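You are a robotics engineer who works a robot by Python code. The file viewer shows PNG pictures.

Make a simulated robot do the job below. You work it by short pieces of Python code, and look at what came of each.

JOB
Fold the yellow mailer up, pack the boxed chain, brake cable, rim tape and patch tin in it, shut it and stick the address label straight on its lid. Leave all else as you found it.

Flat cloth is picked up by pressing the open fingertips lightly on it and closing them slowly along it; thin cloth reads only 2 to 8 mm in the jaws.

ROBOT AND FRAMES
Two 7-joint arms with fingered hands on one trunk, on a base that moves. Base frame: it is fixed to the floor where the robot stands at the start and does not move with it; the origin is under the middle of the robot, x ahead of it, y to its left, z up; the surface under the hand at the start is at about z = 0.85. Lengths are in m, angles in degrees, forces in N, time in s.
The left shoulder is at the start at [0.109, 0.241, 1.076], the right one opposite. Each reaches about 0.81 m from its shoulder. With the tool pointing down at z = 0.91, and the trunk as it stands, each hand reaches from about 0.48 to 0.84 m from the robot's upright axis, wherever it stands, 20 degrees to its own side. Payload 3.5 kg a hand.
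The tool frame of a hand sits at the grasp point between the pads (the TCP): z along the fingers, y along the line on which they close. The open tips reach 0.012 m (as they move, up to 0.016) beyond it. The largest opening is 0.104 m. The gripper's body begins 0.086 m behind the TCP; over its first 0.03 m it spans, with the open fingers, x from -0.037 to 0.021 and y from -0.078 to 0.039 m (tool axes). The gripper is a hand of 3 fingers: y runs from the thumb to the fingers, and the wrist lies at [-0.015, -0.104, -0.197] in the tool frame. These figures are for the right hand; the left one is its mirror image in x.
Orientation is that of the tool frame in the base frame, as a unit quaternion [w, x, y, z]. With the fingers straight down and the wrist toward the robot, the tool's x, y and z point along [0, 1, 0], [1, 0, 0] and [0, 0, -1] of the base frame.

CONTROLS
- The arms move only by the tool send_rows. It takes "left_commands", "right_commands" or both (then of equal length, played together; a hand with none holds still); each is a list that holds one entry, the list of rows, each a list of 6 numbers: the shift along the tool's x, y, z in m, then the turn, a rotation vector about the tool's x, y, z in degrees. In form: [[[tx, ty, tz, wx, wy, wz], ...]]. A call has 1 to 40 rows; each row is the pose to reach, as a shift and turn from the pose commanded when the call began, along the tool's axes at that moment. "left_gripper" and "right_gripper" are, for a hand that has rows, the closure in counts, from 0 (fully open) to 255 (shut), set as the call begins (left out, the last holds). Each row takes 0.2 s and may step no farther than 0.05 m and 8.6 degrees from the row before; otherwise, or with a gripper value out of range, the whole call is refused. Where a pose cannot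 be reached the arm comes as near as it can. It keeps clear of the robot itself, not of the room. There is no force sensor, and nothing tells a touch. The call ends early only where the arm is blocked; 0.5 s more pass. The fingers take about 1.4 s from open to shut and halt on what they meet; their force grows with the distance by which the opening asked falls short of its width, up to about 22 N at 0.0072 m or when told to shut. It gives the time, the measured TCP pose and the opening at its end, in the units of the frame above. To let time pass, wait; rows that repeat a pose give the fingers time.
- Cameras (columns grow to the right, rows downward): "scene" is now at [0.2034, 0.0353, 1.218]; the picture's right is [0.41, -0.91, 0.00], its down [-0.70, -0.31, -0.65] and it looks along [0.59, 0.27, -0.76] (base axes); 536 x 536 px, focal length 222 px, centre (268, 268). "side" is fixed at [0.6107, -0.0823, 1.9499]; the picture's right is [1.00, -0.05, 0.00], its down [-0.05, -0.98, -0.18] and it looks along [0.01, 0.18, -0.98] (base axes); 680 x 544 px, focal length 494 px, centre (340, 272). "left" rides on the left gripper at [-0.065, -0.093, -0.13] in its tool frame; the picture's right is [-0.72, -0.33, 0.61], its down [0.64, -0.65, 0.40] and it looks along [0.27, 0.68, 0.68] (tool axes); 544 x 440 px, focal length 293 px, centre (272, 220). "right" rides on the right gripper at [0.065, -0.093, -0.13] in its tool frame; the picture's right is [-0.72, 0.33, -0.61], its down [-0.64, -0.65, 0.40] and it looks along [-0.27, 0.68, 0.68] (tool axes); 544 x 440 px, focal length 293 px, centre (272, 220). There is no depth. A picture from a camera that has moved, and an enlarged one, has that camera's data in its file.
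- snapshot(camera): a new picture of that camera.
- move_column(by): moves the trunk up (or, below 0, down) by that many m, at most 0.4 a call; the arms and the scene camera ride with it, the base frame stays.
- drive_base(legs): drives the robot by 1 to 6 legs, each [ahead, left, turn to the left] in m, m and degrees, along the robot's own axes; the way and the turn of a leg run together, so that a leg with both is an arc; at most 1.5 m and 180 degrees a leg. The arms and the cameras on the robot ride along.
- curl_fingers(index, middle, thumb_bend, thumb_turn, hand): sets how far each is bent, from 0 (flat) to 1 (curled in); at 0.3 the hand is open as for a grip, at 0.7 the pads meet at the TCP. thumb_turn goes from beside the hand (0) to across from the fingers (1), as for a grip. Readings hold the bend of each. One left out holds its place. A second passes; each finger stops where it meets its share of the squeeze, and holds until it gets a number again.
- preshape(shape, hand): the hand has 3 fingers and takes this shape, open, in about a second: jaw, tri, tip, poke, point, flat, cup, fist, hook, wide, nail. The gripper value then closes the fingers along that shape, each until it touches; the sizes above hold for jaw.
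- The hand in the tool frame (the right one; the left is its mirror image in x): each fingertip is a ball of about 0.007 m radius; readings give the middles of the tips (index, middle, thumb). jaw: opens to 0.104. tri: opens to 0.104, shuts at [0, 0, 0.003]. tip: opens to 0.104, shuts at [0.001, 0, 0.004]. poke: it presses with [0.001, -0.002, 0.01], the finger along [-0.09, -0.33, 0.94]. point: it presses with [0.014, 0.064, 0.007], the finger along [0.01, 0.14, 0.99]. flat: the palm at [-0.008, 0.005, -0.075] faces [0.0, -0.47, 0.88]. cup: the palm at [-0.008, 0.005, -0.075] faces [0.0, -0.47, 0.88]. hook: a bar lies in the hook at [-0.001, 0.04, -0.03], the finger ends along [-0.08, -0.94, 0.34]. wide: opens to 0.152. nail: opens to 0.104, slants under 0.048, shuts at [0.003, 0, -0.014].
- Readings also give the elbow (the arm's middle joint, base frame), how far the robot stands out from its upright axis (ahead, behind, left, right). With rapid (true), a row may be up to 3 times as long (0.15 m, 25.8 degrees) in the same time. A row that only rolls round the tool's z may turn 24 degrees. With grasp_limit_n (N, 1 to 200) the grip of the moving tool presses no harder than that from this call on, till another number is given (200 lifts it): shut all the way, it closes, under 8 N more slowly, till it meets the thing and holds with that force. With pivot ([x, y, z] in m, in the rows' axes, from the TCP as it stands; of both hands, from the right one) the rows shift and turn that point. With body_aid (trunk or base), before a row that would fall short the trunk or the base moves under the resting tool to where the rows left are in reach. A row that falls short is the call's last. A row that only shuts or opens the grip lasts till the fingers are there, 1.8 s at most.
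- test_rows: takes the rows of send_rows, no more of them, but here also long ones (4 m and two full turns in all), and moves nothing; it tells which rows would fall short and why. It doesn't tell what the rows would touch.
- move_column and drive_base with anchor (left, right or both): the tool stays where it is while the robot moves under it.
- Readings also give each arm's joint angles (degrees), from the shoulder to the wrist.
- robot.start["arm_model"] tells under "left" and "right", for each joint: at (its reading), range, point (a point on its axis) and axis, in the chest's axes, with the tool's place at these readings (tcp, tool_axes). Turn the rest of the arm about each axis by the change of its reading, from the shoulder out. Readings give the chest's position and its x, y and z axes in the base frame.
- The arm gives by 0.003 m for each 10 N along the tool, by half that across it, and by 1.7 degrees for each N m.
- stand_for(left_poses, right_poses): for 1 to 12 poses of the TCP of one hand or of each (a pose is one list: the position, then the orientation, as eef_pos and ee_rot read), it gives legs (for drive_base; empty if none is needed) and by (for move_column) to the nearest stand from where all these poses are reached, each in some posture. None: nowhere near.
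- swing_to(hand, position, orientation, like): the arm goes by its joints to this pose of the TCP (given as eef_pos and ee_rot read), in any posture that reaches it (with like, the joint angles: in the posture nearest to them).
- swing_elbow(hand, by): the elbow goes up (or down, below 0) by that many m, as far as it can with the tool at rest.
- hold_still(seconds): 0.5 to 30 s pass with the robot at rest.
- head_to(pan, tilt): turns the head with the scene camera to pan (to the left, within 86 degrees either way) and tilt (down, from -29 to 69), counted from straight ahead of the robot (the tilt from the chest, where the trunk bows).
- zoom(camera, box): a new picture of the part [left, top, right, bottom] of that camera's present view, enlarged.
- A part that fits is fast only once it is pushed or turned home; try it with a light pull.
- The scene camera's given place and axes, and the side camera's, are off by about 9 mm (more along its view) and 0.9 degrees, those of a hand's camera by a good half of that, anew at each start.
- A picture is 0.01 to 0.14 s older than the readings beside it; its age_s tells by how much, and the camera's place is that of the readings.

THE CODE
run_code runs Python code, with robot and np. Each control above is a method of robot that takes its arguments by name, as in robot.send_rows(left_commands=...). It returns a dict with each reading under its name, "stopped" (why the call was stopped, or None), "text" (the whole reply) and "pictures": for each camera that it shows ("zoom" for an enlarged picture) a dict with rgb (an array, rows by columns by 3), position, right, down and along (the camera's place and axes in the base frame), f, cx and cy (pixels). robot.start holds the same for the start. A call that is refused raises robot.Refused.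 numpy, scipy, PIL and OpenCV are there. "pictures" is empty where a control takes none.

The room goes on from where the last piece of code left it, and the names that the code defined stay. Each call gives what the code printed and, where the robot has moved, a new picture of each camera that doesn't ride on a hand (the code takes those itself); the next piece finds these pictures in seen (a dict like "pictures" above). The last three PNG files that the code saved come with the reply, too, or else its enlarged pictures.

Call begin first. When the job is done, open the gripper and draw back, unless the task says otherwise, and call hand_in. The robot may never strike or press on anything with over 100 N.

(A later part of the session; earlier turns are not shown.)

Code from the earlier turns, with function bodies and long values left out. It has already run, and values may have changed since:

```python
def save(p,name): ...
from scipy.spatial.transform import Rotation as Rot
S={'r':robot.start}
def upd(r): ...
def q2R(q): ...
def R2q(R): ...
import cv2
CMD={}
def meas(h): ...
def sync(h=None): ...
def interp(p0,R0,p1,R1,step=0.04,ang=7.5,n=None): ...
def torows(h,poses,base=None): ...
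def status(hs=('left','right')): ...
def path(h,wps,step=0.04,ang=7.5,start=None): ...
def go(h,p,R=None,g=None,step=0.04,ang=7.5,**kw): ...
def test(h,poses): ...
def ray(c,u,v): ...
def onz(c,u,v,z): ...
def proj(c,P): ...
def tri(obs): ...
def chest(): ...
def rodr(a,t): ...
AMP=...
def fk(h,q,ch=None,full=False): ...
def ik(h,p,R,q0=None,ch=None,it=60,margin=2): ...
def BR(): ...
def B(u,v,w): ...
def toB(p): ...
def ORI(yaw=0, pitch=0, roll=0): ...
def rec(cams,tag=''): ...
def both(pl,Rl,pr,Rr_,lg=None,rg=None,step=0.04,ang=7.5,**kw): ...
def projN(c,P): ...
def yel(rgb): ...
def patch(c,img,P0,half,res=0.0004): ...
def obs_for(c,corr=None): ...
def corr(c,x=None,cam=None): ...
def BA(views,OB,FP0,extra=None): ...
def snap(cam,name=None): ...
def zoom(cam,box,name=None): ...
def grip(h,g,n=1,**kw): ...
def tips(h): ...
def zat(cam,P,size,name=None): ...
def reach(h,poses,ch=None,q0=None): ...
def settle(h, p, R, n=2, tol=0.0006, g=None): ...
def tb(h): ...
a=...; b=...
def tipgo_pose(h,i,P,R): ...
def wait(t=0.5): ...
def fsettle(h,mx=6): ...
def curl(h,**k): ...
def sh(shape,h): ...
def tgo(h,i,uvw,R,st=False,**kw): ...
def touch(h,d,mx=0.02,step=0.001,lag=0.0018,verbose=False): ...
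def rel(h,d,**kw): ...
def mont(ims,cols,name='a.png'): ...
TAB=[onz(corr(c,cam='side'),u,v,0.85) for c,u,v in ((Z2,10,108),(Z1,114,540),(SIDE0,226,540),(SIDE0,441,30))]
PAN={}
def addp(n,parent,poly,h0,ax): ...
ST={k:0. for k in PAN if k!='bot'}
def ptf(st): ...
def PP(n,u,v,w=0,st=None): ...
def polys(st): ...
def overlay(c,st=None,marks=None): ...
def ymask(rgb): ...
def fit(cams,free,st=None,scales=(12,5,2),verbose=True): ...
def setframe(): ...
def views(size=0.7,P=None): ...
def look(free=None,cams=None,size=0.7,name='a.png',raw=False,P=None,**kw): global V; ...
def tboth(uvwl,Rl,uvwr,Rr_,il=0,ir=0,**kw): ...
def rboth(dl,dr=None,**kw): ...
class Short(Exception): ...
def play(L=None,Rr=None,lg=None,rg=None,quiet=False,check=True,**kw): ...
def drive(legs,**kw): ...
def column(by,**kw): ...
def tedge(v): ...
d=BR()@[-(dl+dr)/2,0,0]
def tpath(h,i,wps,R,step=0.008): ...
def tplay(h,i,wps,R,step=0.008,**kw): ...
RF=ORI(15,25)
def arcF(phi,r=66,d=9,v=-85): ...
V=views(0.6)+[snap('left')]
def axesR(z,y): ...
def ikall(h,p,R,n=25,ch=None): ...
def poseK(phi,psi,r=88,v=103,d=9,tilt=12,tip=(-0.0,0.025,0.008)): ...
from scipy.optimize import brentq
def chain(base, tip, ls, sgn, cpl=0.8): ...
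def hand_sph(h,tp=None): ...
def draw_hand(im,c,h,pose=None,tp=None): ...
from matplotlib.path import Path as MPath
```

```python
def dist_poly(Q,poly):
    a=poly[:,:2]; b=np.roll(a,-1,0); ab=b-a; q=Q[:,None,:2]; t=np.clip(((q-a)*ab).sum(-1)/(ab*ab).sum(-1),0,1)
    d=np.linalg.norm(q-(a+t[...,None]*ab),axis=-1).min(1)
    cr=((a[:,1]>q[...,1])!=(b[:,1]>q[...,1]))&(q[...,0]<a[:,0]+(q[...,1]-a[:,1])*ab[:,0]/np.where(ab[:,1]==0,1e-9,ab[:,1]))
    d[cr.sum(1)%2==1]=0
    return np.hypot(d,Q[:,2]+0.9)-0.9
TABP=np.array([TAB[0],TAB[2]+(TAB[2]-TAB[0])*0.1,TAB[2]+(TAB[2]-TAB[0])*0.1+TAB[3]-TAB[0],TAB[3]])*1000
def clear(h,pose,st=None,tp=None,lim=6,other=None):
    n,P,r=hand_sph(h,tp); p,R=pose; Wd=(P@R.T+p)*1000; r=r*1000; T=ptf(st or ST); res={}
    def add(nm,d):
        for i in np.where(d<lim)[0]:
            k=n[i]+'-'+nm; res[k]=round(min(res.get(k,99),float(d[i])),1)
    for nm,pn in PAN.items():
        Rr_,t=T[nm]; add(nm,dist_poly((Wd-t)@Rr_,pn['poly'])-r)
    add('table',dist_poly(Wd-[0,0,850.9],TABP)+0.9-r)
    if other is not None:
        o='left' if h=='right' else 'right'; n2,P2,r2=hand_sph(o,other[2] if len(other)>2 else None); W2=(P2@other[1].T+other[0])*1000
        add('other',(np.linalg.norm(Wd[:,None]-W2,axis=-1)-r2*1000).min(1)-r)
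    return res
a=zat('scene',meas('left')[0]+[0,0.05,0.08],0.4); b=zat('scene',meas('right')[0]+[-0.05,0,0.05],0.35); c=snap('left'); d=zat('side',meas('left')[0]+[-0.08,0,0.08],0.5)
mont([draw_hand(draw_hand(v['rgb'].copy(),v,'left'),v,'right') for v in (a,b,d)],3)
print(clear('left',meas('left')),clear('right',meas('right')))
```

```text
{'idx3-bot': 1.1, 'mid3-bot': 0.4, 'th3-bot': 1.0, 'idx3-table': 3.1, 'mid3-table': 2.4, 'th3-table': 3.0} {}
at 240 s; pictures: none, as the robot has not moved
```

View /workdir/runs/start0/a.png

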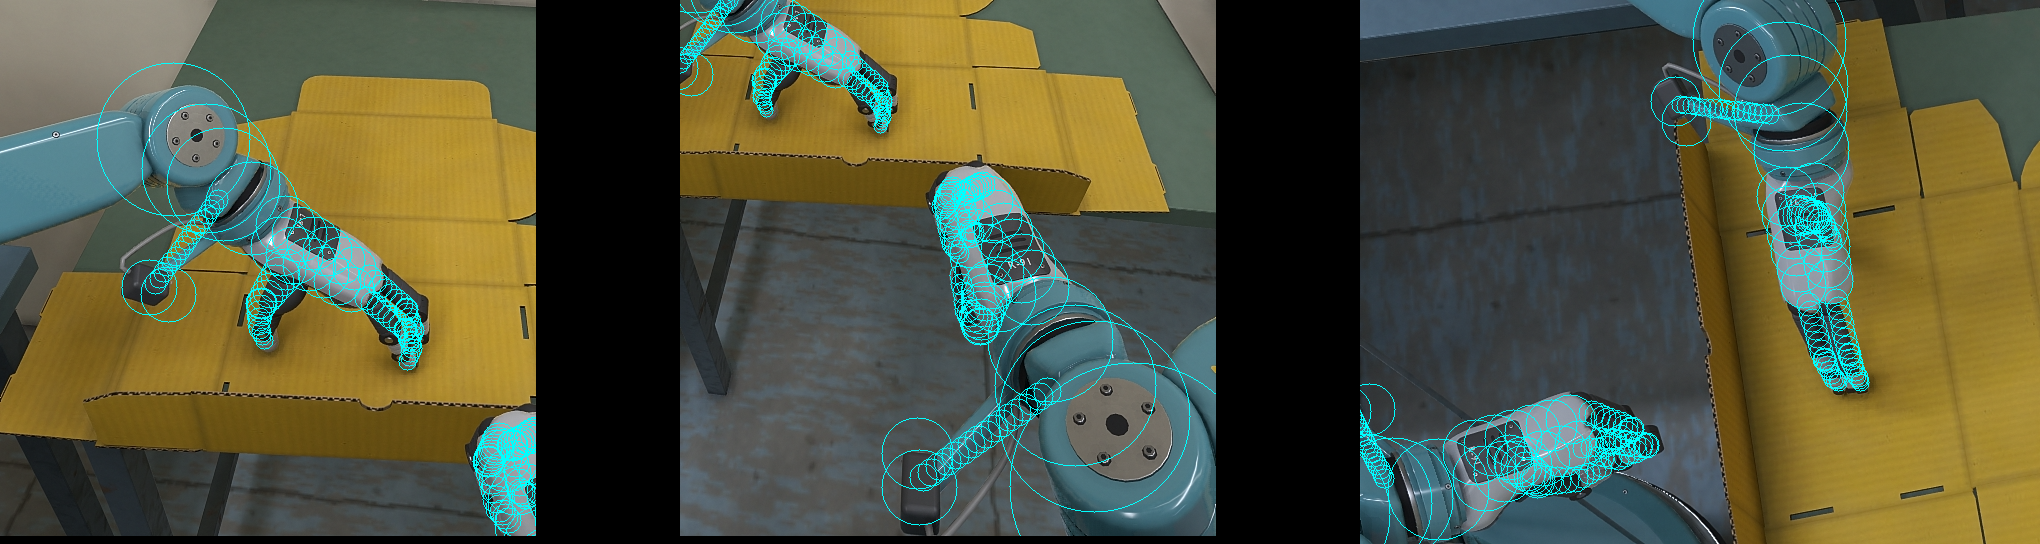

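```python
def hand_sph(h,tp=None):
    tp=np.array(tp if tp is not None else S['r'][h+'_fingertips'],float); m=np.array([1 if h=='right' else -1,1,1]); tp=tp*m; out=[]
    def cap(n,a,b,ra,rb):
        k=max(2,int(np.linalg.norm(np.array(a)-b)/min(ra,rb)*1.6)+1)
        for t in np.linspace(0,1,k): out.append((n,(np.array(a)*(1-t)+np.array(b)*t)*m,ra*(1-t)+rb*t))
    for n,i,b0,ls in (('idx',0,(0.011,0.026,-0.071),(0.044,0.024,0.017)),('mid',1,(-0.015,0.029,-0.074),(0.048,0.027,0.017))):
        J=chain(b0,tp[i],ls,1)
        cap(n+'1',J[0],J[1],.0095,.0095); cap(n+'2',J[1],J[2],.009,.008); cap(n+'3',J[2],J[3],.008,.0075)
    J=chain((0.004,-0.034,-0.092),tp[2],(0.048,0.029,0.022),-1,1.3)
    cap('th1',J[0],J[1],.016,.013); cap('th2',J[1],J[2],.012,.0095); cap('th3',J[2],J[3],.0095,.0075)
    for x in (0.007,-0.014): cap('palm',(x,0.017,-0.081),(x-0.004,-0.035,-0.118),.017,.022)
    cap('flange',(-.015,-0.058,-0.136),(-.015,-0.075,-0.158),.034,.036); cap('wrist',(-.015,-0.085,-0.172),(-.015,-0.104,-0.197),.04,.048)
    cap('cam',(0.065,-0.093,-0.135),(0.068,-0.103,-0.145),.018,.018); cap('camarm',(0.0,-0.075,-0.158),(0.065,-0.1,-0.145),.007,.007)
    return [o[0] for o in out],np.array([o[1] for o in out]),np.array([o[2] for o in out])
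rel('left',(0,0,100)); go('left',B(-20,200,170),ORI(-90))
curl('left',index=0.58,middle=0.58,thumb_bend=0.15)
sh('jaw','right'); grip('right',120,2); fsettle('right'); print(S['r']['right_fingertips'],S['r']['right_finger_gap'])
def chest_at(dx,dy,dth,dz=0):
    c,R=chest(); x,y,th=S['r']['robot x, y, heading']; o=np.array([x,y,0]); Rz=Rot.from_euler('z',dth,degrees=True).as_matrix(); Rh=Rot.from_euler('z',th,degrees=True).as_matrix()
    return (o+Rz@(c-o)+Rh@[dx,dy,0]+[0,0,dz],Rz@R)
def seesaw(a,st=None):
    st=dict(st or ST); e=tedge(0); f=np.radians(a)
    c=B(e-e*np.cos(f),0,2-e*np.sin(f)); st.update(x=c[0]*1000,y=c[1]*1000,z=c[2]*1000,pit=-a,K=-4,lid=-2); return st
def poseK(st,psi=None,r=88,v=120,d=9,beta=14,tilt=0,h='left'):
    phi=st['K']-st['pit']; psi=phi if psi is None else psi; s=np.radians(psi); f=np.radians(phi); b=np.radians(beta)
    P=PP('K',83+r,v,-d,st); n=np.array([np.sin(s),0,-np.cos(s)]); rr=np.array([np.cos(s),0,np.sin(s)])
    z=np.array([0,-1,0])*np.cos(b)-rr*np.sin(b)+n*np.tan(np.radians(tilt))
    return tipgo_pose('left',0,P,axesR(z,n))
st=seesaw(17)
for psi in (15,30):
    for d in (9,15):
        print(psi,d,clear('left',poseK(st,psi,d=d),st))
for phi,psi in ((30,35),(60,60),(90,90),(110,100),(126,105)):
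    s2=dict(ST,K=phi); print(phi,clear('left',poseK(s2,psi),s2))
for stn in ((0,0,0),(0.04,0,-8),(0.06,0,-10),(0.08,0.0,-10)):
    ch=chest_at(*stn); print(stn)
    q0=[64,30,-67,47,119,-42,51]
    print('  L',reach('left',[poseK(st,25)],ch,q0),reach('left',[poseK(dict(ST,K=126),105)],ch,q0))
    print('  R',reach('right',[(B(-84,-40,58),ORI(0,-10))],ch),reach('right',[(B(-100,-40,48),ORI(0,10))],ch),reach('right',[(B(-64,-20,13),ORI(0,0))],ch))
```

```text
L p=[0.3324 0.4037 0.9575] err=[ 0.7 -0.4  0.5]mm 0.1deg gap=0.1033 J=[83.6, 29.7, -84.1, 77.3, 107.5, -61.5, -51.1]
 L p=[0.2864 0.5614 1.0174] err=[ 1.4  0.2 -2.6]mm 0.3deg gap=0.1033 J=[86.1, 55.2, -77.9, 89.5, 115.0, -72.0, -57.7]
left [0.4, 0.57, 0.17, 0.97] [[-0.0066, 0.0408, 0.0065], [0.0109, 0.0234, 0.0047], [0.0013, -0.0712, -0.0034]]
[[0.0058, 0.0339, 0.0035], [-0.0108, 0.0349, 0.0048], [-0.0003, -0.0348, 0.0028]] 0.0533
15 9 {'idx3-K': 3.7, 'mid2-K': 3.8, 'mid3-K': -0.9, 'idx3-lid': 0.8, 'mid1-eKL': 2.1, 'mid2-eKL': -4.5, 'mid3-eKL': -8.5, 'idx1-dL': 0.2, 'idx2-dL': 3.5, 'idx3-dL': -0.6, 'mid2-dL': 2.9, 'mid3-dL': 1.5}
15 15 {'mid3-K': -3.8, 'mid3-lid': 5.6, 'mid2-eKL': 1.5, 'mid3-eKL': -7.6, 'idx1-dL': 4.5, 'idx3-dL': 5.4, 'mid3-dL': 1.3}
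30 9 {'idx3-K': 3.7, 'mid2-K': 5.6, 'mid3-K': -2.9, 'idx3-lid': 0.8, 'mid1-eKL': 3.1, 'mid2-eKL': -0.5, 'mid3-eKL': -8.2, 'idx1-dL': -2.3, 'idx2-dL': 0.1, 'idx3-dL': -0.6, 'mid2-dL': 5.2, 'mid3-dL': 3.6}
30 15 {'mid3-K': -5.5, 'mid2-eKL': 5.5, 'mid3-eKL': -7.2, 'idx1-dL': 1.9, 'idx3-dL': 5.4, 'mid3-dL': 5.2}
30 {'idx3-K': 3.7, 'mid2-K': 4.1, 'mid3-K': -1.5, 'idx3-lid': 1.1, 'mid1-eKL': 2.2, 'mid2-eKL': -3.7, 'mid3-eKL': -8.2, 'idx1-dL': 0.3, 'idx2-dL': 3.7, 'idx3-dL': -0.3, 'mid2-dL': 3.5, 'mid3-dL': 1.9}
60 {'idx3-K': 3.7, 'mid2-K': 3.6, 'mid3-K': -0.6, 'idx3-lid': 1.1, 'mid1-eKL': 2.0, 'mid2-eKL': -5.0, 'mid3-eKL': -7.9, 'idx1-dL': 1.2, 'idx2-dL': 4.8, 'idx3-dL': -0.3, 'mid2-dL': 2.7, 'mid3-dL': 1.3}
90 {'idx3-K': 3.7, 'mid2-K': 3.6, 'mid3-K': -0.6, 'idx3-lid': 1.1, 'mid1-eKL': 2.0, 'mid2-eKL': -5.0, 'mid3-eKL': -7.9, 'idx1-dL': 1.2, 'idx2-dL': 4.8, 'idx3-dL': -0.3, 'mid2-dL': 2.7, 'mid3-dL': 1.3}
110 {'idx3-K': 3.7, 'mid2-K': 3.1, 'mid3-K': 0.7, 'idx3-lid': 1.1, 'mid1-eKL': 1.4, 'mid2-eKL': -7.4, 'mid3-eKL': -7.4, 'idx1-dL': 3.3, 'idx3-dL': -0.3, 'mid2-dL': 1.3, 'mid3-dL': 0.3}
126 {'idx3-K': 3.7, 'mid2-K': 3.0, 'mid3-K': 1.7, 'idx3-lid': 1.1, 'th2-eFL': 2.6, 'th3-eFL': 2.6, 'mid1-eKL': 0.2, 'mid2-eKL': -6.8, 'mid3-eKL': -6.8, 'idx1-dL': 5.7, 'idx3-dL': -0.3, 'mid2-dL': -0.1, 'mid3-dL': -0.3}
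(0, 0, 0)
  L (np.float64(25.7), array([ 75.,  21., -69.,  20., 123., -73.,  52.]), array([-161.,  260.,  293.])) (np.float64(0.0), array([ 14.,  32., -18.,  84., 130., -36., -30.]), array([-379.,  378.,  126.]))
  R (np.float64(0.1), array([ 82.,  17., -95., 106.,  47., -84.,  90.]), array([-193., -330.,  303.])) (np.float64(0.1), array([  75.,   17., -102.,  118.,   17.,  -95.,  102.]), array([-206., -330.,  265.])) (np.float64(0.1), array([  76.,   13., -101.,  101.,   30.,  -81.,   96.]), array([-198., -307.,  270.]))
(0.04, 0, -8)
  L (np.float64(0.2), array([ 66.,  45., -68.,  50., 127., -66.,  60.]), array([-139.,  364.,  270.])) (np.float64(0.1), array([ -8.,  33.,   0.,  98., 129., -36., -30.]), array([-378.,  380.,  126.]))
  R (np.float64(0.1), array([ 79.,   9., -95., 107.,  45., -87.,  89.]), array([-190., -332.,  289.])) (np.float64(0.1), array([  73.,    9., -103.,  119.,   15.,  -97.,  100.]), array([-205., -332.,  252.])) (np.float64(0.1), array([  74.,    5., -101.,  101.,   28.,  -84.,   94.]), array([-197., -309.,  258.]))
(0.06, 0, -10)
  L (np.float64(0.0), array([ 61.,  53., -67.,  63., 128., -61.,  63.]), array([-132.,  390.,  273.])) (np.float64(0.0), array([-15.,  30.,   7., 102., 127., -38., -29.]), array([-380.,  372.,  126.]))
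  R (np.float64(0.0), array([ 78.,   7., -95., 109.,  44., -89.,  90.]), array([-181., -333.,  282.])) (np.float64(0.1), array([  71.,    7., -104.,  120.,   14.,  -99.,  100.]), array([-197., -331.,  245.])) (np.float64(0.0), array([  72.,    3., -101.,  104.,   27.,  -86.,   94.]), array([-189., -311.,  251.]))
(0.08, 0.0, -10)
  L (np.float64(0.0), array([ 59.,  58., -67.,  70., 128., -57.,  65.]), array([-126.,  407.,  277.])) (np.float64(0.0), array([-18.,  27.,  10., 105., 124., -39., -29.]), array([-381.,  366.,  126.]))
  R (np.float64(0.0), array([ 76.,   7., -95., 113.,  42., -93.,  92.]), array([-164., -335.,  274.])) (np.float64(0.1), array([  69.,    7., -105.,  123.,   12., -103.,  101.]), array([-181., -329.,  236.])) (np.float64(0.0), array([  71.,    3., -102.,  107.,   25.,  -89.,   96.]), array([-173., -313.,  244.]))
at 251 s; pictures: scene, side
```

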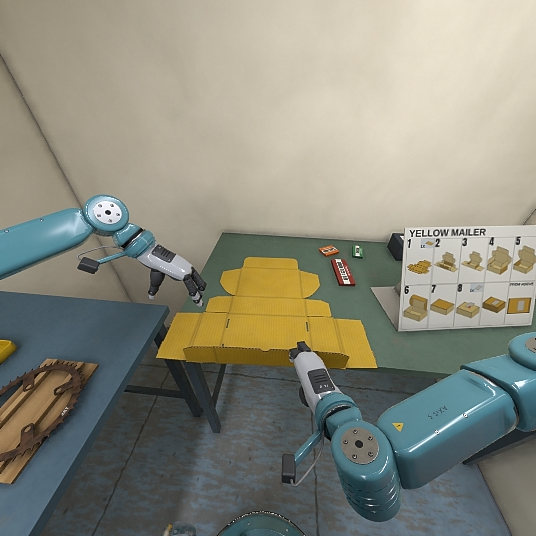

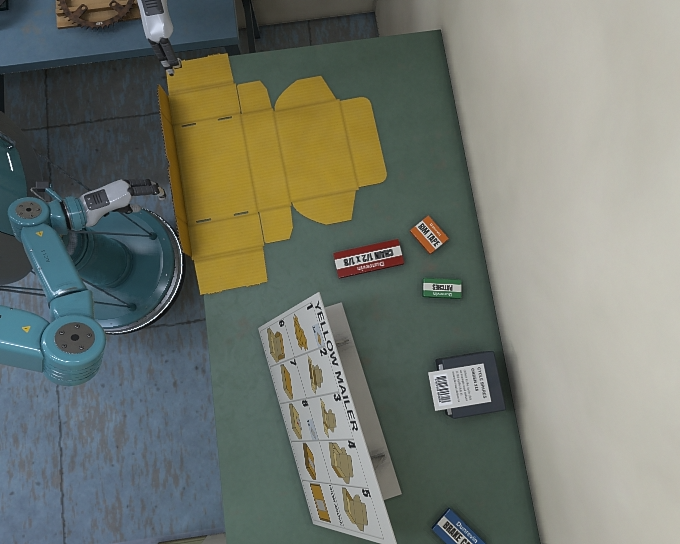

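```python
print(S['r']['left_bend'],S['r']['left_fingertips'])
go('right',B(-130,-70,150),ORI(0,0))
sh('jaw','left'); grip('left',130,2); fsettle('left'); print(S['r']['left_fingertips'])
drive([[0.05,0,-8]])
upd(robot.head_to(pan=12,tilt=42))
st=seesaw(17)
for psi in (15,25):
    for d in (9,15):
        print(psi,d,clear('left',poseK(st,psi,d=d,v=114,r=90),st,lim=3))
for phi,psi in ((30,35),(60,62),(90,92),(110,108),(126,115)):
    s2=dict(ST,K=phi); print(phi,clear('left',poseK(s2,psi,v=114,r=90),s2,lim=3))
look(['x','y','th','F'],cams=['left','right'],size=0.7); setframe()
```

```text
[0.39, 0.57, 0.14, 0.97] [[-0.0062, 0.0418, 0.0067], [0.0109, 0.0234, 0.0047], [0.0013, -0.0712, -0.0034]]
 R p=[0.219  0.2764 1.0016] err=[ 3.3 -1.7  1.6]mm 0.5deg gap=0.0533 J=[85.5, 23.9, -87.2, 130.0, 44.9, -101.5, 96.6]
[[-0.0064, 0.032, 0.0045], [0.0111, 0.0324, 0.0038], [-0.0004, -0.035, 0.0032]]
base [-0.1256, 0.277, -2.6] None stands [0.551, 0.24, 0.54, 0.395]
15 9 {'mid3-K': 0.7, 'idx3-lid': -0.7, 'mid3-eKL': 1.6, 'idx1-dL': 1.4, 'idx3-dL': -0.6}
15 15 {}
25 9 {'idx3-lid': -0.7, 'idx1-dL': -0.9, 'idx3-dL': -0.6}
25 15 {}
30 {'mid3-K': 1.6, 'idx3-lid': -0.3, 'mid3-eKL': 2.4, 'idx1-dL': 1.5, 'idx3-dL': -0.2}
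60 {'mid3-K': 0.7, 'idx3-lid': -0.3, 'mid3-eKL': 1.6, 'idx1-dL': 2.3, 'idx3-dL': -0.2}
90 {'mid3-K': 0.7, 'idx3-lid': -0.3, 'mid3-eKL': 1.6, 'idx1-dL': 2.3, 'idx3-dL': -0.2}
110 {'mid3-K': -0.5, 'idx3-lid': -0.3, 'mid3-lid': 2.2, 'mid3-eKL': 0.5, 'idx3-dL': -0.2, 'mid3-dL': 2.3}
126 {'mid3-K': -3.1, 'idx3-lid': -0.3, 'mid3-lid': 0.2, 'mid3-eKL': -1.7, 'idx3-dL': -0.2, 'mid3-dL': 0.4}
{'x': 334.4, 'y': 366.1, 'th': 8.4, 'F': 90.1} inl 0.69
at 259 s; pictures: scene, side, a.png
```

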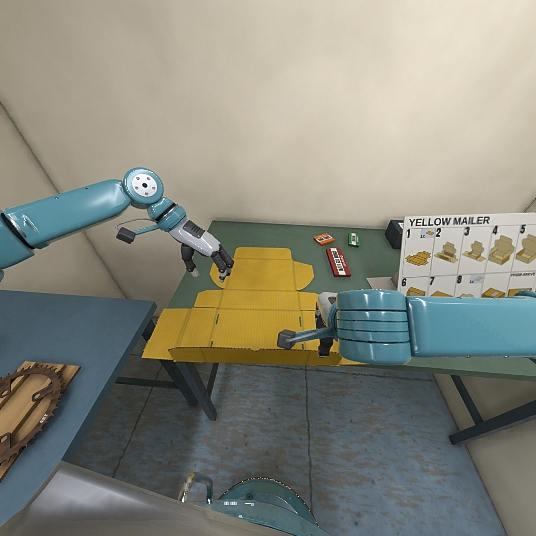

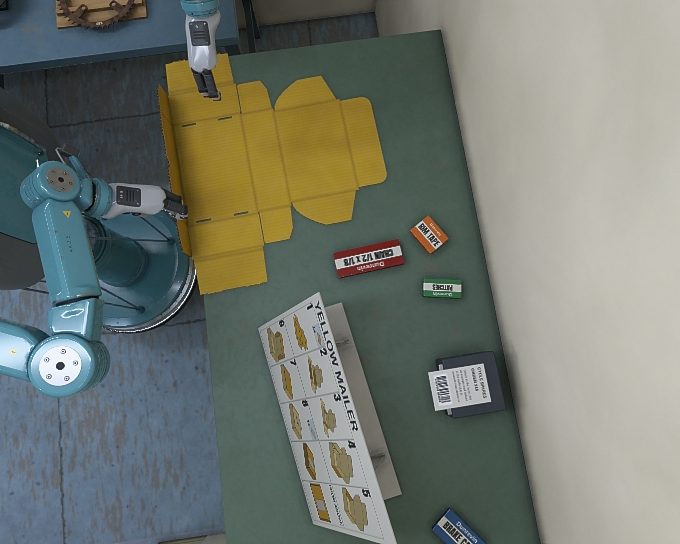

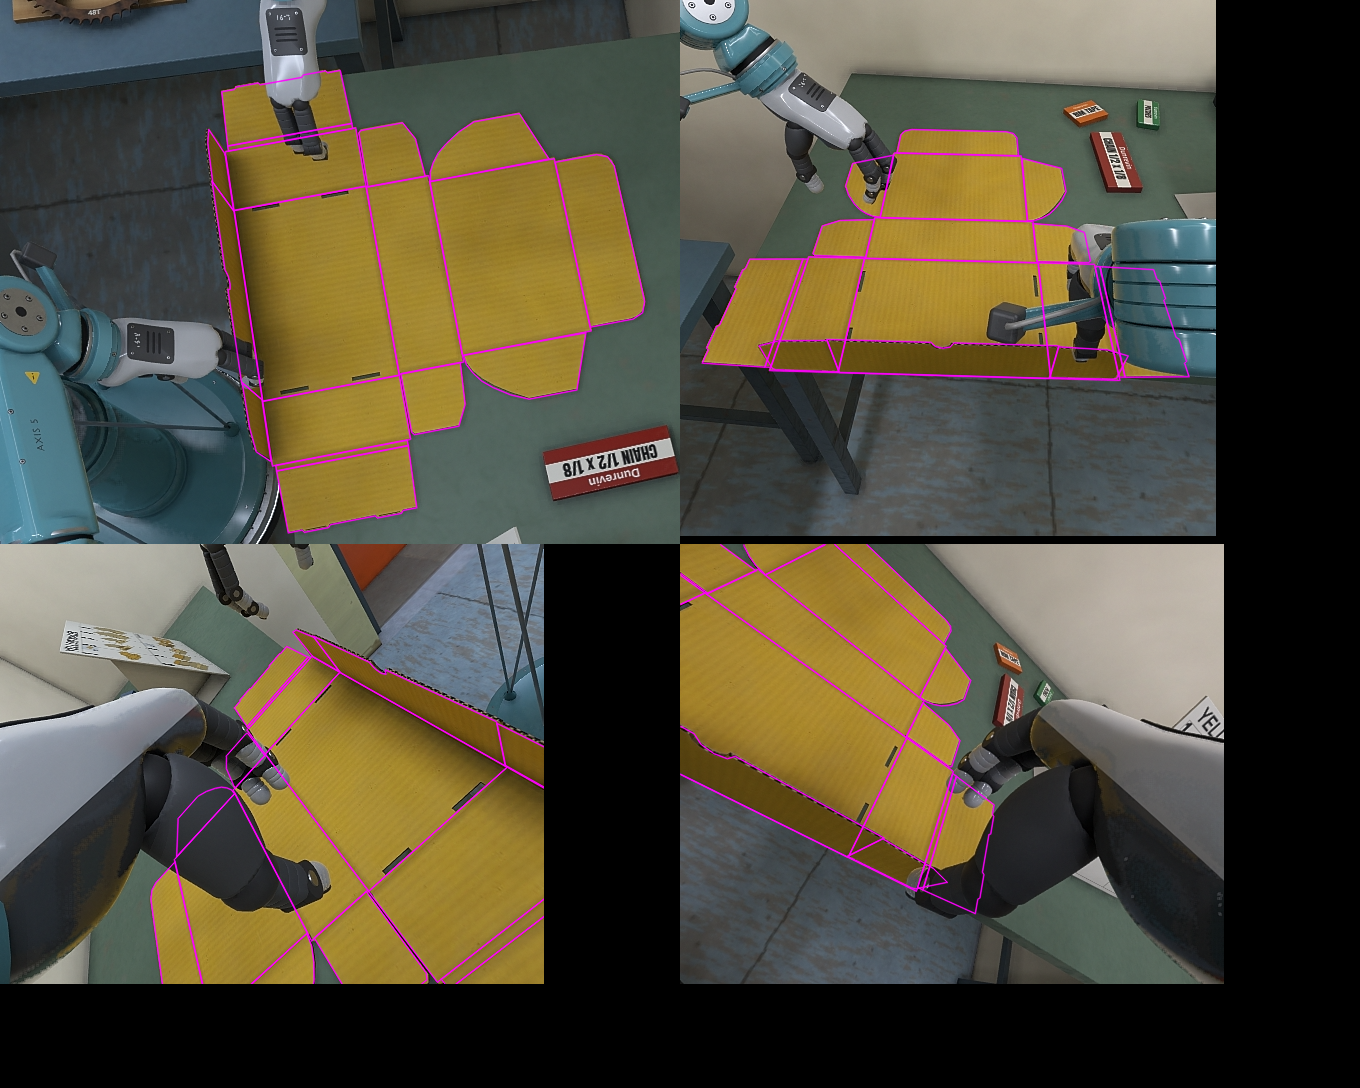

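```python
def pathclear(h,P,st=None,lim=4,other=None):
    res={}
    for pose in P:
        for k,v in clear(h,pose,st,lim=lim,other=other).items(): res[k]=min(res.get(k,99),v)
    return res
def off(pose,d): return (pose[0]+BR()@np.array(d,float)/1000,pose[1])
st=seesaw(17); pk=poseK(st,18,d=16,v=114,r=90)
P=path('left',[off(pk,(-60,110,140)),off(pk,(0,115,30))],step=0.03,ang=6)
print(pathclear('left',P,lim=10),test('left',P))
play(L=P); print(S['r']['left_elbow'])
go('right',B(-84,-45,110),ORI(0,-6)); go('right',B(-84,-45,62),step=0.02)
print(tb('right'))
grip('right',255,8,grasp_limit_n=6); status(); print(tb('right'))
look(['x','y','th','F'],cams=['left','right'],size=0.7)
```

```text
{} left hand would fall short: row 33 (row 33: the arm is stretched; short by 0.008 m and 0.0 degrees; the last pose is in reach with the trunk moved by -0.15 m; with body_aid the robot looks for a place from which the rows are in reach)
left fingertips at the last pose, as now bent (base frame): [[0.466, 0.618, 0.928], [0.45, 0.62, 0.922], [0.44, 0.617, 0.989]]
Traceback (most recent call last):
  File "code45", line 11, in <module>
    play(L=P); print(S['r']['left_elbow'])
    ~~~~^^^^^
  File "code29", line 15, in play
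    if not t.startswith('every row is in reach') : raise Short(t)
                                                   ^^^^^^^^^^^^^^
Short: left hand would fall short: row 33 (row 33: the arm is stretched; short by 0.008 m and 0.0 degrees; the last pose is in reach with the trunk moved by -0.15 m; with body_aid the robot looks for a place from which the rows are in reach)
left fingertips at the last pose, as now bent (base frame): [[0.466, 0.618, 0.928], [0.45, 0.62, 0.922], [0.44, 0.617, 0.989]]
at 259 s; pictures: scene, side
```

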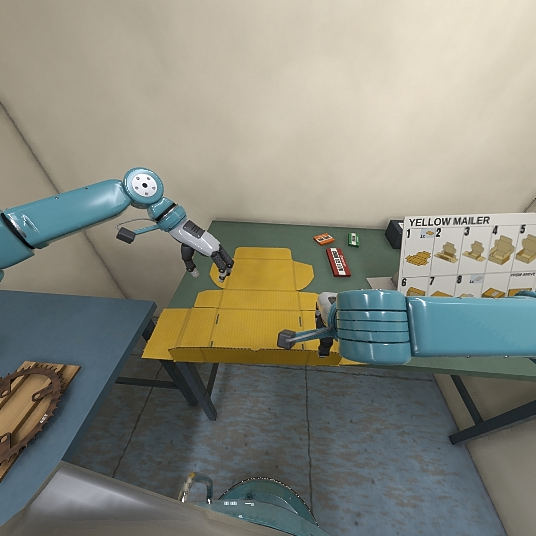

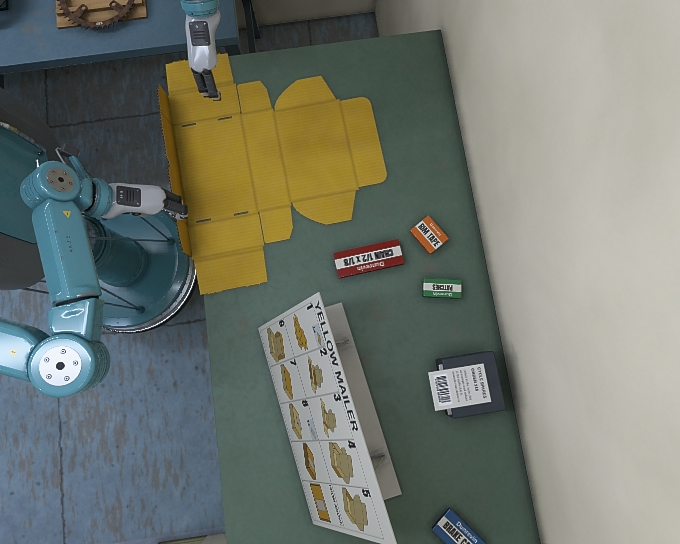

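```python
drive([[0.045,0,0]])
P=path('left',[off(pk,(-60,110,140)),off(pk,(0,115,30))],step=0.03,ang=6)
print(pathclear('left',P,lim=10),test('left',P))
play(L=P); print(S['r']['left_elbow'])
go('right',B(-84,-45,110),ORI(0,-6)); go('right',B(-84,-45,62),step=0.02)
print(tb('right'))
grip('right',255,8,grasp_limit_n=6); status(); print(tb('right'))
look(['x','y','th','F'],cams=['left','right'],size=0.7)
```

```text
base [-0.0854, 0.2826, -2.8] None stands [0.55, 0.24, 0.54, 0.395]
{} every row is in reach
left fingertips at the last pose, as now bent (base frame): [[0.466, 0.617, 0.927], [0.45, 0.619, 0.921], [0.441, 0.616, 0.988]]
 L p=[0.4515 0.6204 0.9562] err=[-0.3 -0.6  0.8]mm 0.3deg gap=0.0509 J=[75.0, 58.5, -89.5, 49.2, 146.1, -76.0, 51.9]
[0.1667, 0.75, 1.1637]
 R p=[0.2582 0.3092 0.958 ] err=[ 0.3 -0.  -2. ]mm 0.3deg gap=0.0533 J=[80.4, 7.3, -91.5, 121.9, 43.8, -101.2, 98.4]
 R p=[0.2562 0.3095 0.9121] err=[-1.7  0.3  0.1]mm 0.3deg gap=0.0533 J=[75.8, 7.7, -97.0, 119.0, 36.9, -97.0, 98.7]
[[ -52.2  -38.7   55.2]
 [ -51.4  -55.3   53.9]
 [-120.5  -44.7   62.8]]
 L p=[0.4517 0.62   0.9562] err=[-0.1 -1.   0.8]mm 0.3deg gap=0.0509 J=[74.7, 58.1, -89.5, 48.6, 146.2, -76.1, 51.6]
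 R p=[0.2564 0.3094 0.9122] err=[-1.5  0.2  0.2]mm 0.3deg gap=0.0 J=[75.8, 7.8, -97.0, 119.0, 36.8, -97.0, 98.7]
[[-80.9 -38.5  57.6]
 [-81.  -55.1  57.7]
 [-94.6 -45.2  60.4]]
{'x': 334.4, 'y': 366.3, 'th': 8.4, 'F': 86.0} inl 0.7
at 274 s; pictures: scene, side, a.png
```

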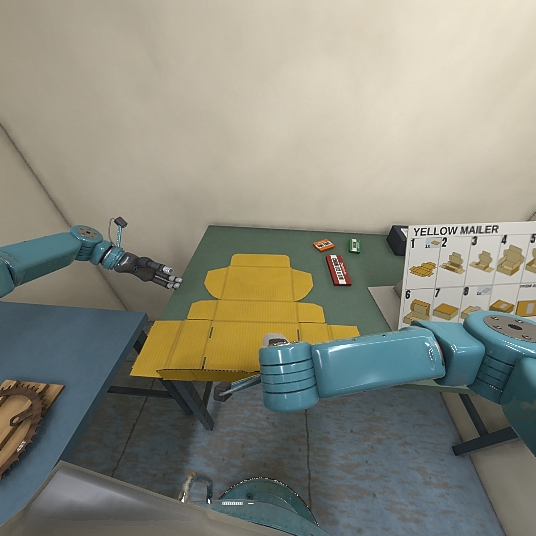

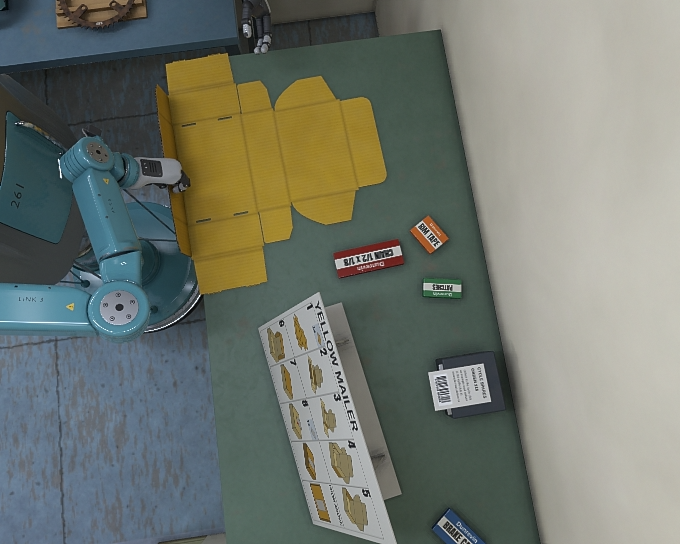

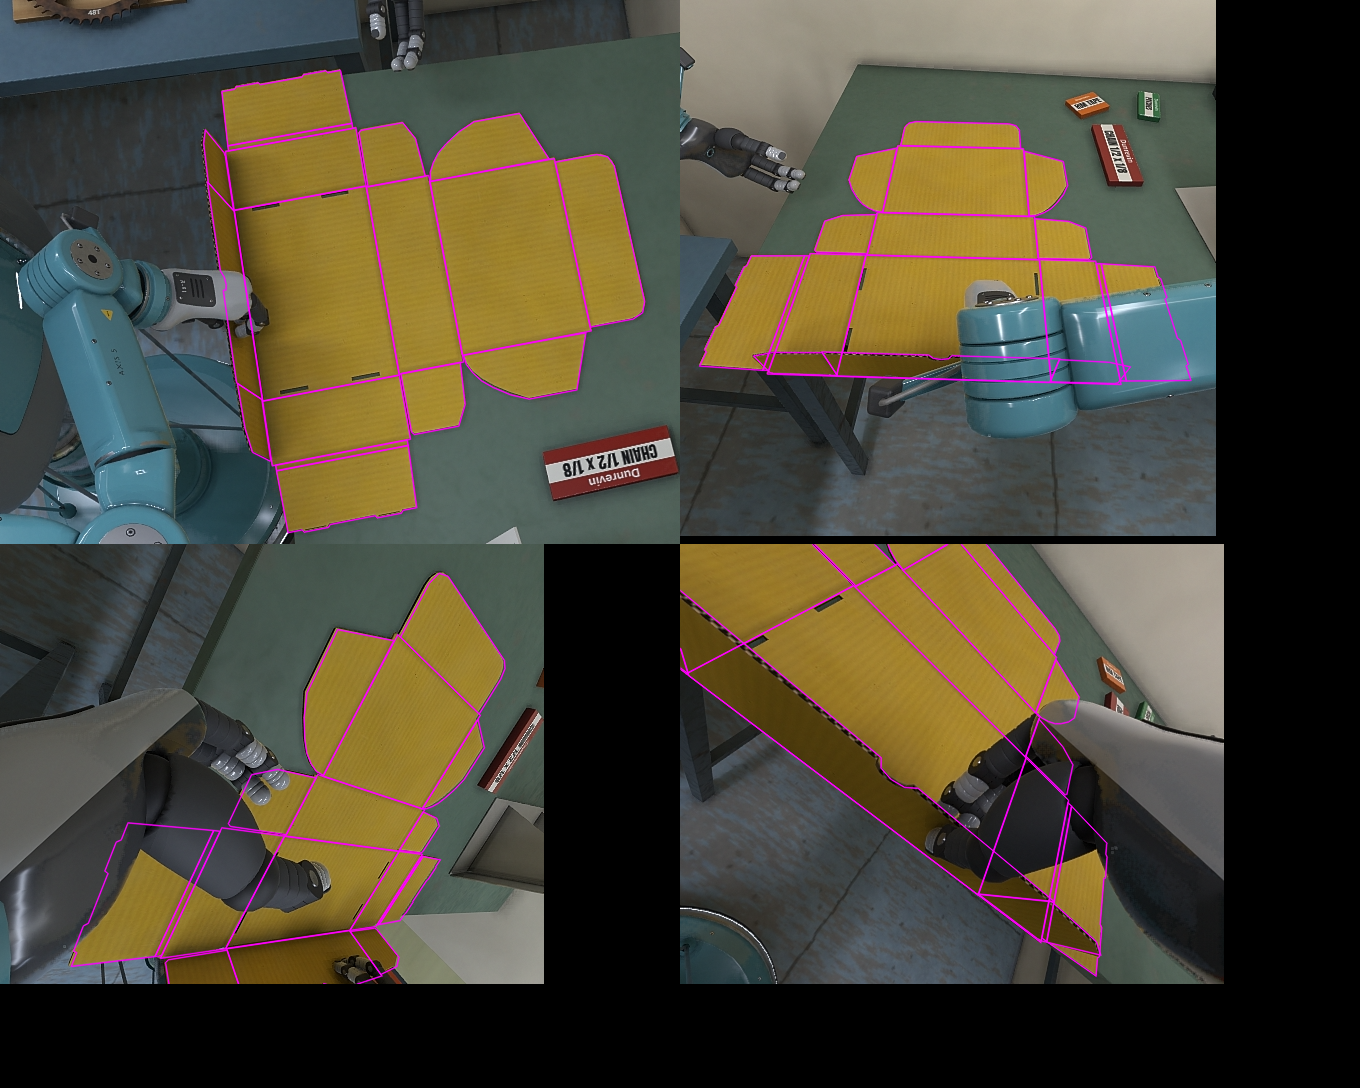

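```python
def rotabout(pose,P,ax,deg,deg_o=None):
    ax=np.array(ax,float)/np.linalg.norm(ax); Rr_=rodr(ax,np.radians(deg)); Ro=rodr(ax,np.radians(deg if deg_o is None else deg_o))
    return (P+Rr_@(pose[0]-P),Ro@pose[1])
rel('right',(2.5,0,0),quiet=True)
G0=CMD['right']; eax=(TAB[0]-TAB[1]); E0=B(tedge(-45),-45,0)
P=[rotabout(G0,E0,eax,-a,-a*0.8) for a in np.arange(1,19,1.0)]
print(toB(P[-1][0]),test('right',P))
play(Rr=P[:10])
ST0=dict(ST); ST.update(seesaw(9))
look(['x','y','th','F','pit','z','K','lid','rol'],cams=['left','right'],size=0.7)
```

```text
[-99.3869 -43.9546  51.1265] right hand would fall short: row 12, 13, 14, 15, 16, 17, 18 (row 12: the arm would meet the robot's body; short by 0.004 m and 2.0 degrees; the last pose is in reach with the trunk moved by 0.1 m; with body_aid the robot looks for a place from which the rows are in reach)
right fingertips at the last pose, as now bent (base frame): [[0.246, 0.315, 0.897], [0.248, 0.298, 0.898], [0.233, 0.307, 0.896]]
 R p=[0.2502 0.3086 0.9103] err=[ 0.2 -0.1  3.6]mm 0.8deg gap=0.0 J=[76.1, 6.1, -102.2, 122.6, 29.0, -100.6, 104.3]
{'x': 335.3, 'y': 366.8, 'th': 8.3, 'F': 79.8, 'pit': -0.7, 'z': 852.4, 'K': 1.1, 'lid': -2.3, 'rol': -0.0} inl 0.68
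at 277 s; pictures: scene, side, a.png
```

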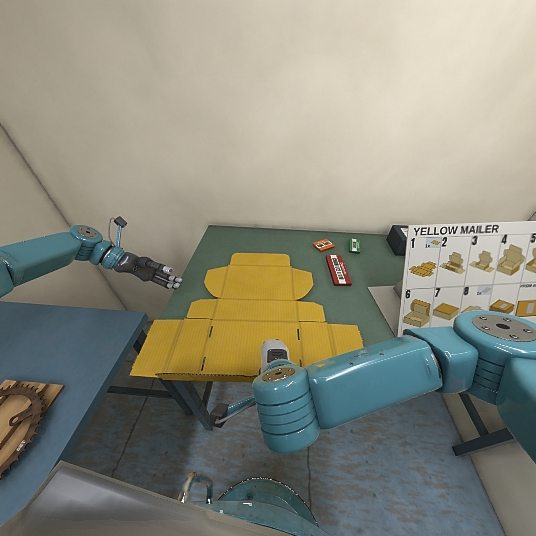

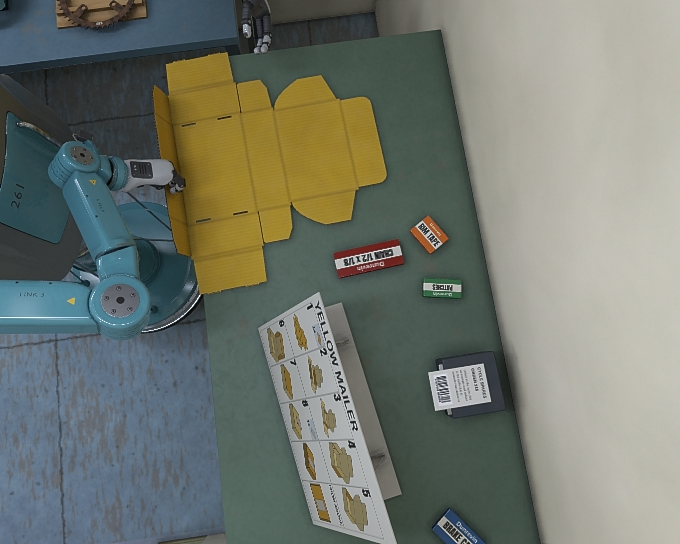

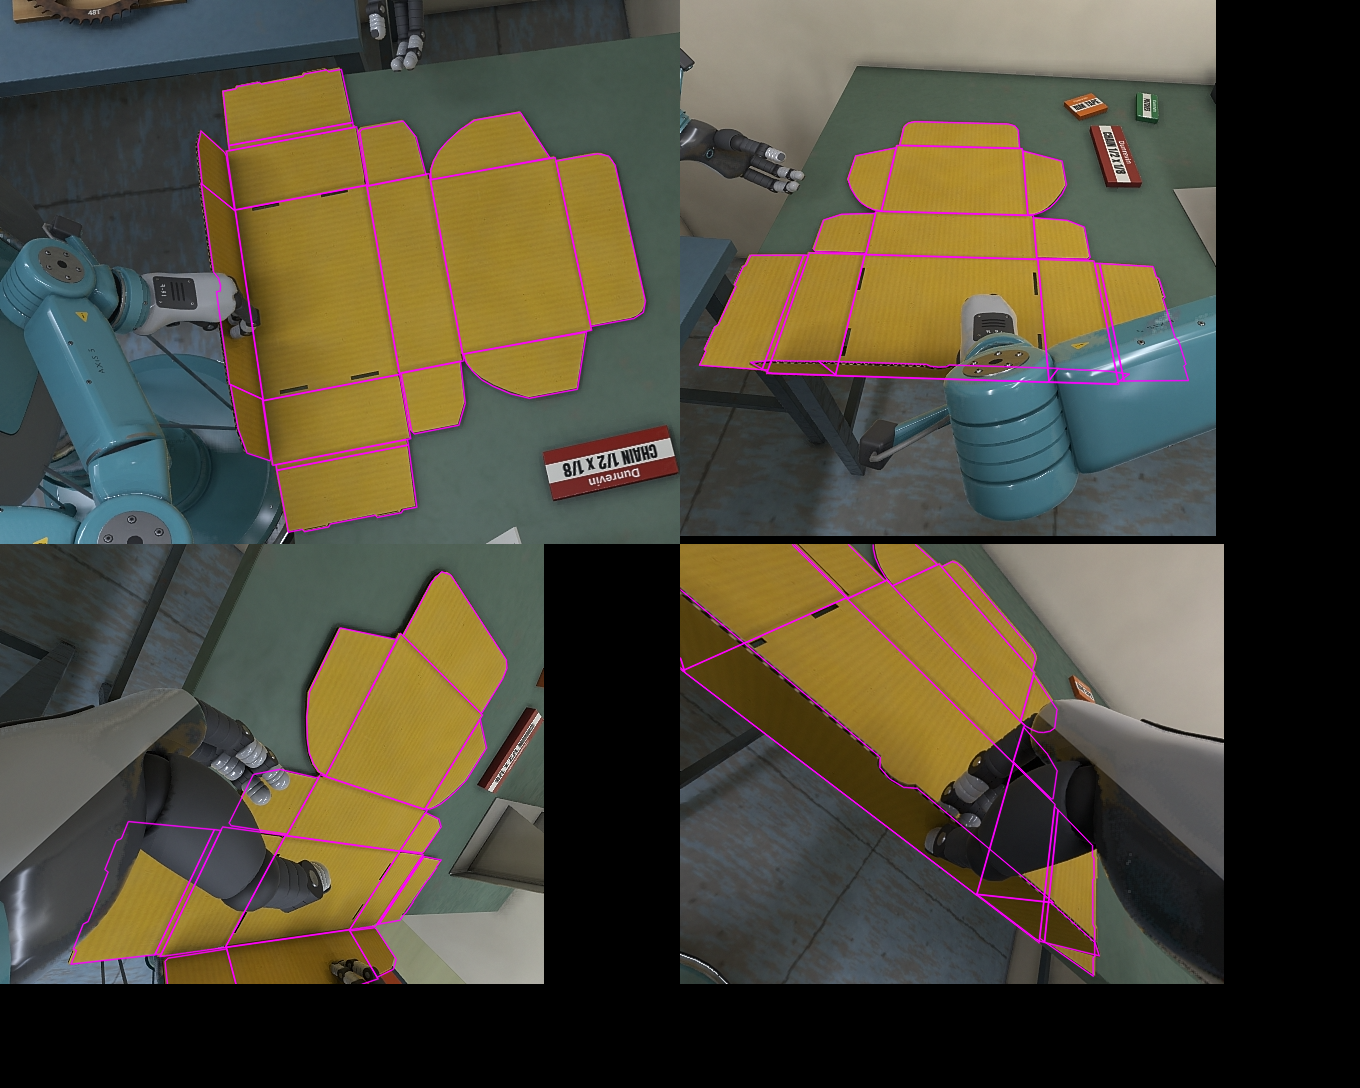

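```python
for k in range(3):
    rel('right',(-3,0,-3),step=0.002)
    ST['pit']-=3; ST['z']+=3
    V=views(0.7)+[snap('left')]; ST.update(fit(V,['x','y','th','F','pit','z','K','lid','rol'],scales=(20,8,3)))
mont([overlay(v) for v in V+[snap('right')]],2)
```

```text
Traceback (most recent call last):
  File "code48", line 3, in <module>
    rel('right',(-3,0,-3),step=0.002)
    ~~~^^^^^^^^^^^^^^^^^^^^^^^^^^^^^^
  File "code22", line 3, in rel
    p,R=CMD[h]; return go(h,p+BR()@np.array(d,float)/1000,R,**kw)
                       ~~^^^^^^^^^^^^^^^^^^^^^^^^^^^^^^^^^^^^^^^^
  File "code3", line 52, in go
    return play(L=P,lg=g,**kw) if h=='left' else play(Rr=P,rg=g,**kw)
                                                 ~~~~^^^^^^^^^^^^^^^^
  File "code29", line 15, in play
    if not t.startswith('every row is in reach') : raise Short(t)
                                                   ^^^^^^^^^^^^^^
Short: right hand would fall short: row 3 (row 3: the arm would meet the robot's body; short by 0.004 m and 0.0 degrees; the last pose is in reach with the trunk moved by 0.05 m; with body_aid the robot looks for a place from which the rows are in reach)
right fingertips at the last pose, as now bent (base frame): [[0.251, 0.315, 0.9], [0.254, 0.298, 0.9], [0.238, 0.307, 0.901]]
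at 277 s; pictures: scene, side
```

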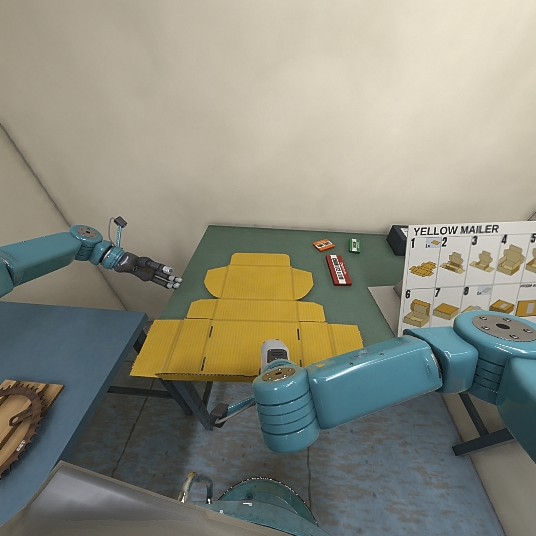

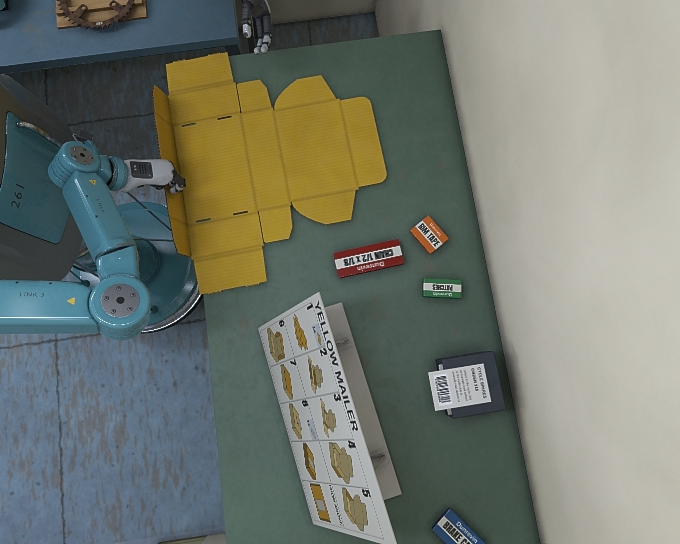

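```python
def synccmd():
    # recover the commanded pose: orientation from the reading, position from the dry run's fingertips
    import re,ast
    t=robot.test_rows(left_commands=[[[0]*6]],right_commands=[[[0]*6]])['text']
    for h in ('left','right'):
        m=re.search(h+r' fingertips at the last pose.*?: (\[\[.*?\]\])',t); F=np.array(ast.literal_eval(m.group(1)))
        p,R=meas(h); d=(F-tips(h)).mean(0); CMD[h]=(p+d,R); print(h,'cmd-meas',np.round(d*1000,1))
c_old=dict(CMD)
drive([[-0.035,0,-5]],anchor='both'); synccmd(); print(toB(c_old['right'][0]),toB(CMD['right'][0]),toB(meas('right')[0])); status()
for k in range(3):
    rel('right',(-3,0,-3),step=0.002)
    ST['pit']-=3; ST['z']+=3
    V=views(0.7)+[snap('left')]; ST.update(fit(V,['x','y','th','F','pit','z','K','lid','rol'],scales=(20,8,3)))
mont([overlay(v) for v in V+[snap('right')]],2)
```

```text
base [-0.1209, 0.2849, -7.6] None stands [0.56, 0.24, 0.657, 0.302]
left cmd-meas [-0.3  1.3 -0.9]
right cmd-meas [ 1.4  0.2 -0.4]
[-91.8631 -44.3943  56.653 ] [-92.1254 -43.7338  58.9067] [-93.5138 -43.7235  59.3   ]
 L p=[0.451  0.6189 0.9563] err=[ 0.3 -1.3  0.9]mm 0.0deg gap=0.0509 J=[73.2, 57.9, -87.3, 39.2, 147.2, -80.1, 49.4]
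 R p=[0.2483 0.3091 0.9093] err=[-1.4 -0.2  0.4]mm 0.0deg gap=0.0 J=[77.5, 3.9, -100.6, 114.2, 30.2, -92.6, 96.7]
 R p=[0.2458 0.3089 0.9086] err=[-0.9  0.   2.7]mm 0.2deg gap=0.0 J=[77.2, 3.9, -100.8, 114.7, 29.8, -93.0, 97.0]
{'x': 334.0, 'y': 366.4, 'th': 8.3, 'F': 77.5, 'pit': -1.7, 'z': 853.6, 'K': 0.2, 'lid': -2.3, 'rol': -0.1} inl 0.69
 R p=[0.2444 0.308  0.9054] err=[ 0.7 -0.4  2.5]mm 0.1deg gap=0.0004 J=[76.8, 3.9, -101.2, 115.1, 29.2, -93.2, 97.5]
{'x': 333.8, 'y': 366.2, 'th': 8.3, 'F': 77.3, 'pit': -4.6, 'z': 856.3, 'K': 0.2, 'lid': -2.2, 'rol': -0.3} inl 0.67
 R p=[0.2422 0.3079 0.9031] err=[ 1.4 -0.1  3.2]mm 0.3deg gap=0.0005 J=[76.4, 3.9, -101.6, 115.3, 28.6, -93.4, 97.8]
{'x': 333.9, 'y': 366.0, 'th': 8.3, 'F': 78.5, 'pit': -8.4, 'z': 860.6, 'K': 0.1, 'lid': -2.0, 'rol': -0.4} inl 0.65
at 281 s; pictures: scene, side, a.png
```

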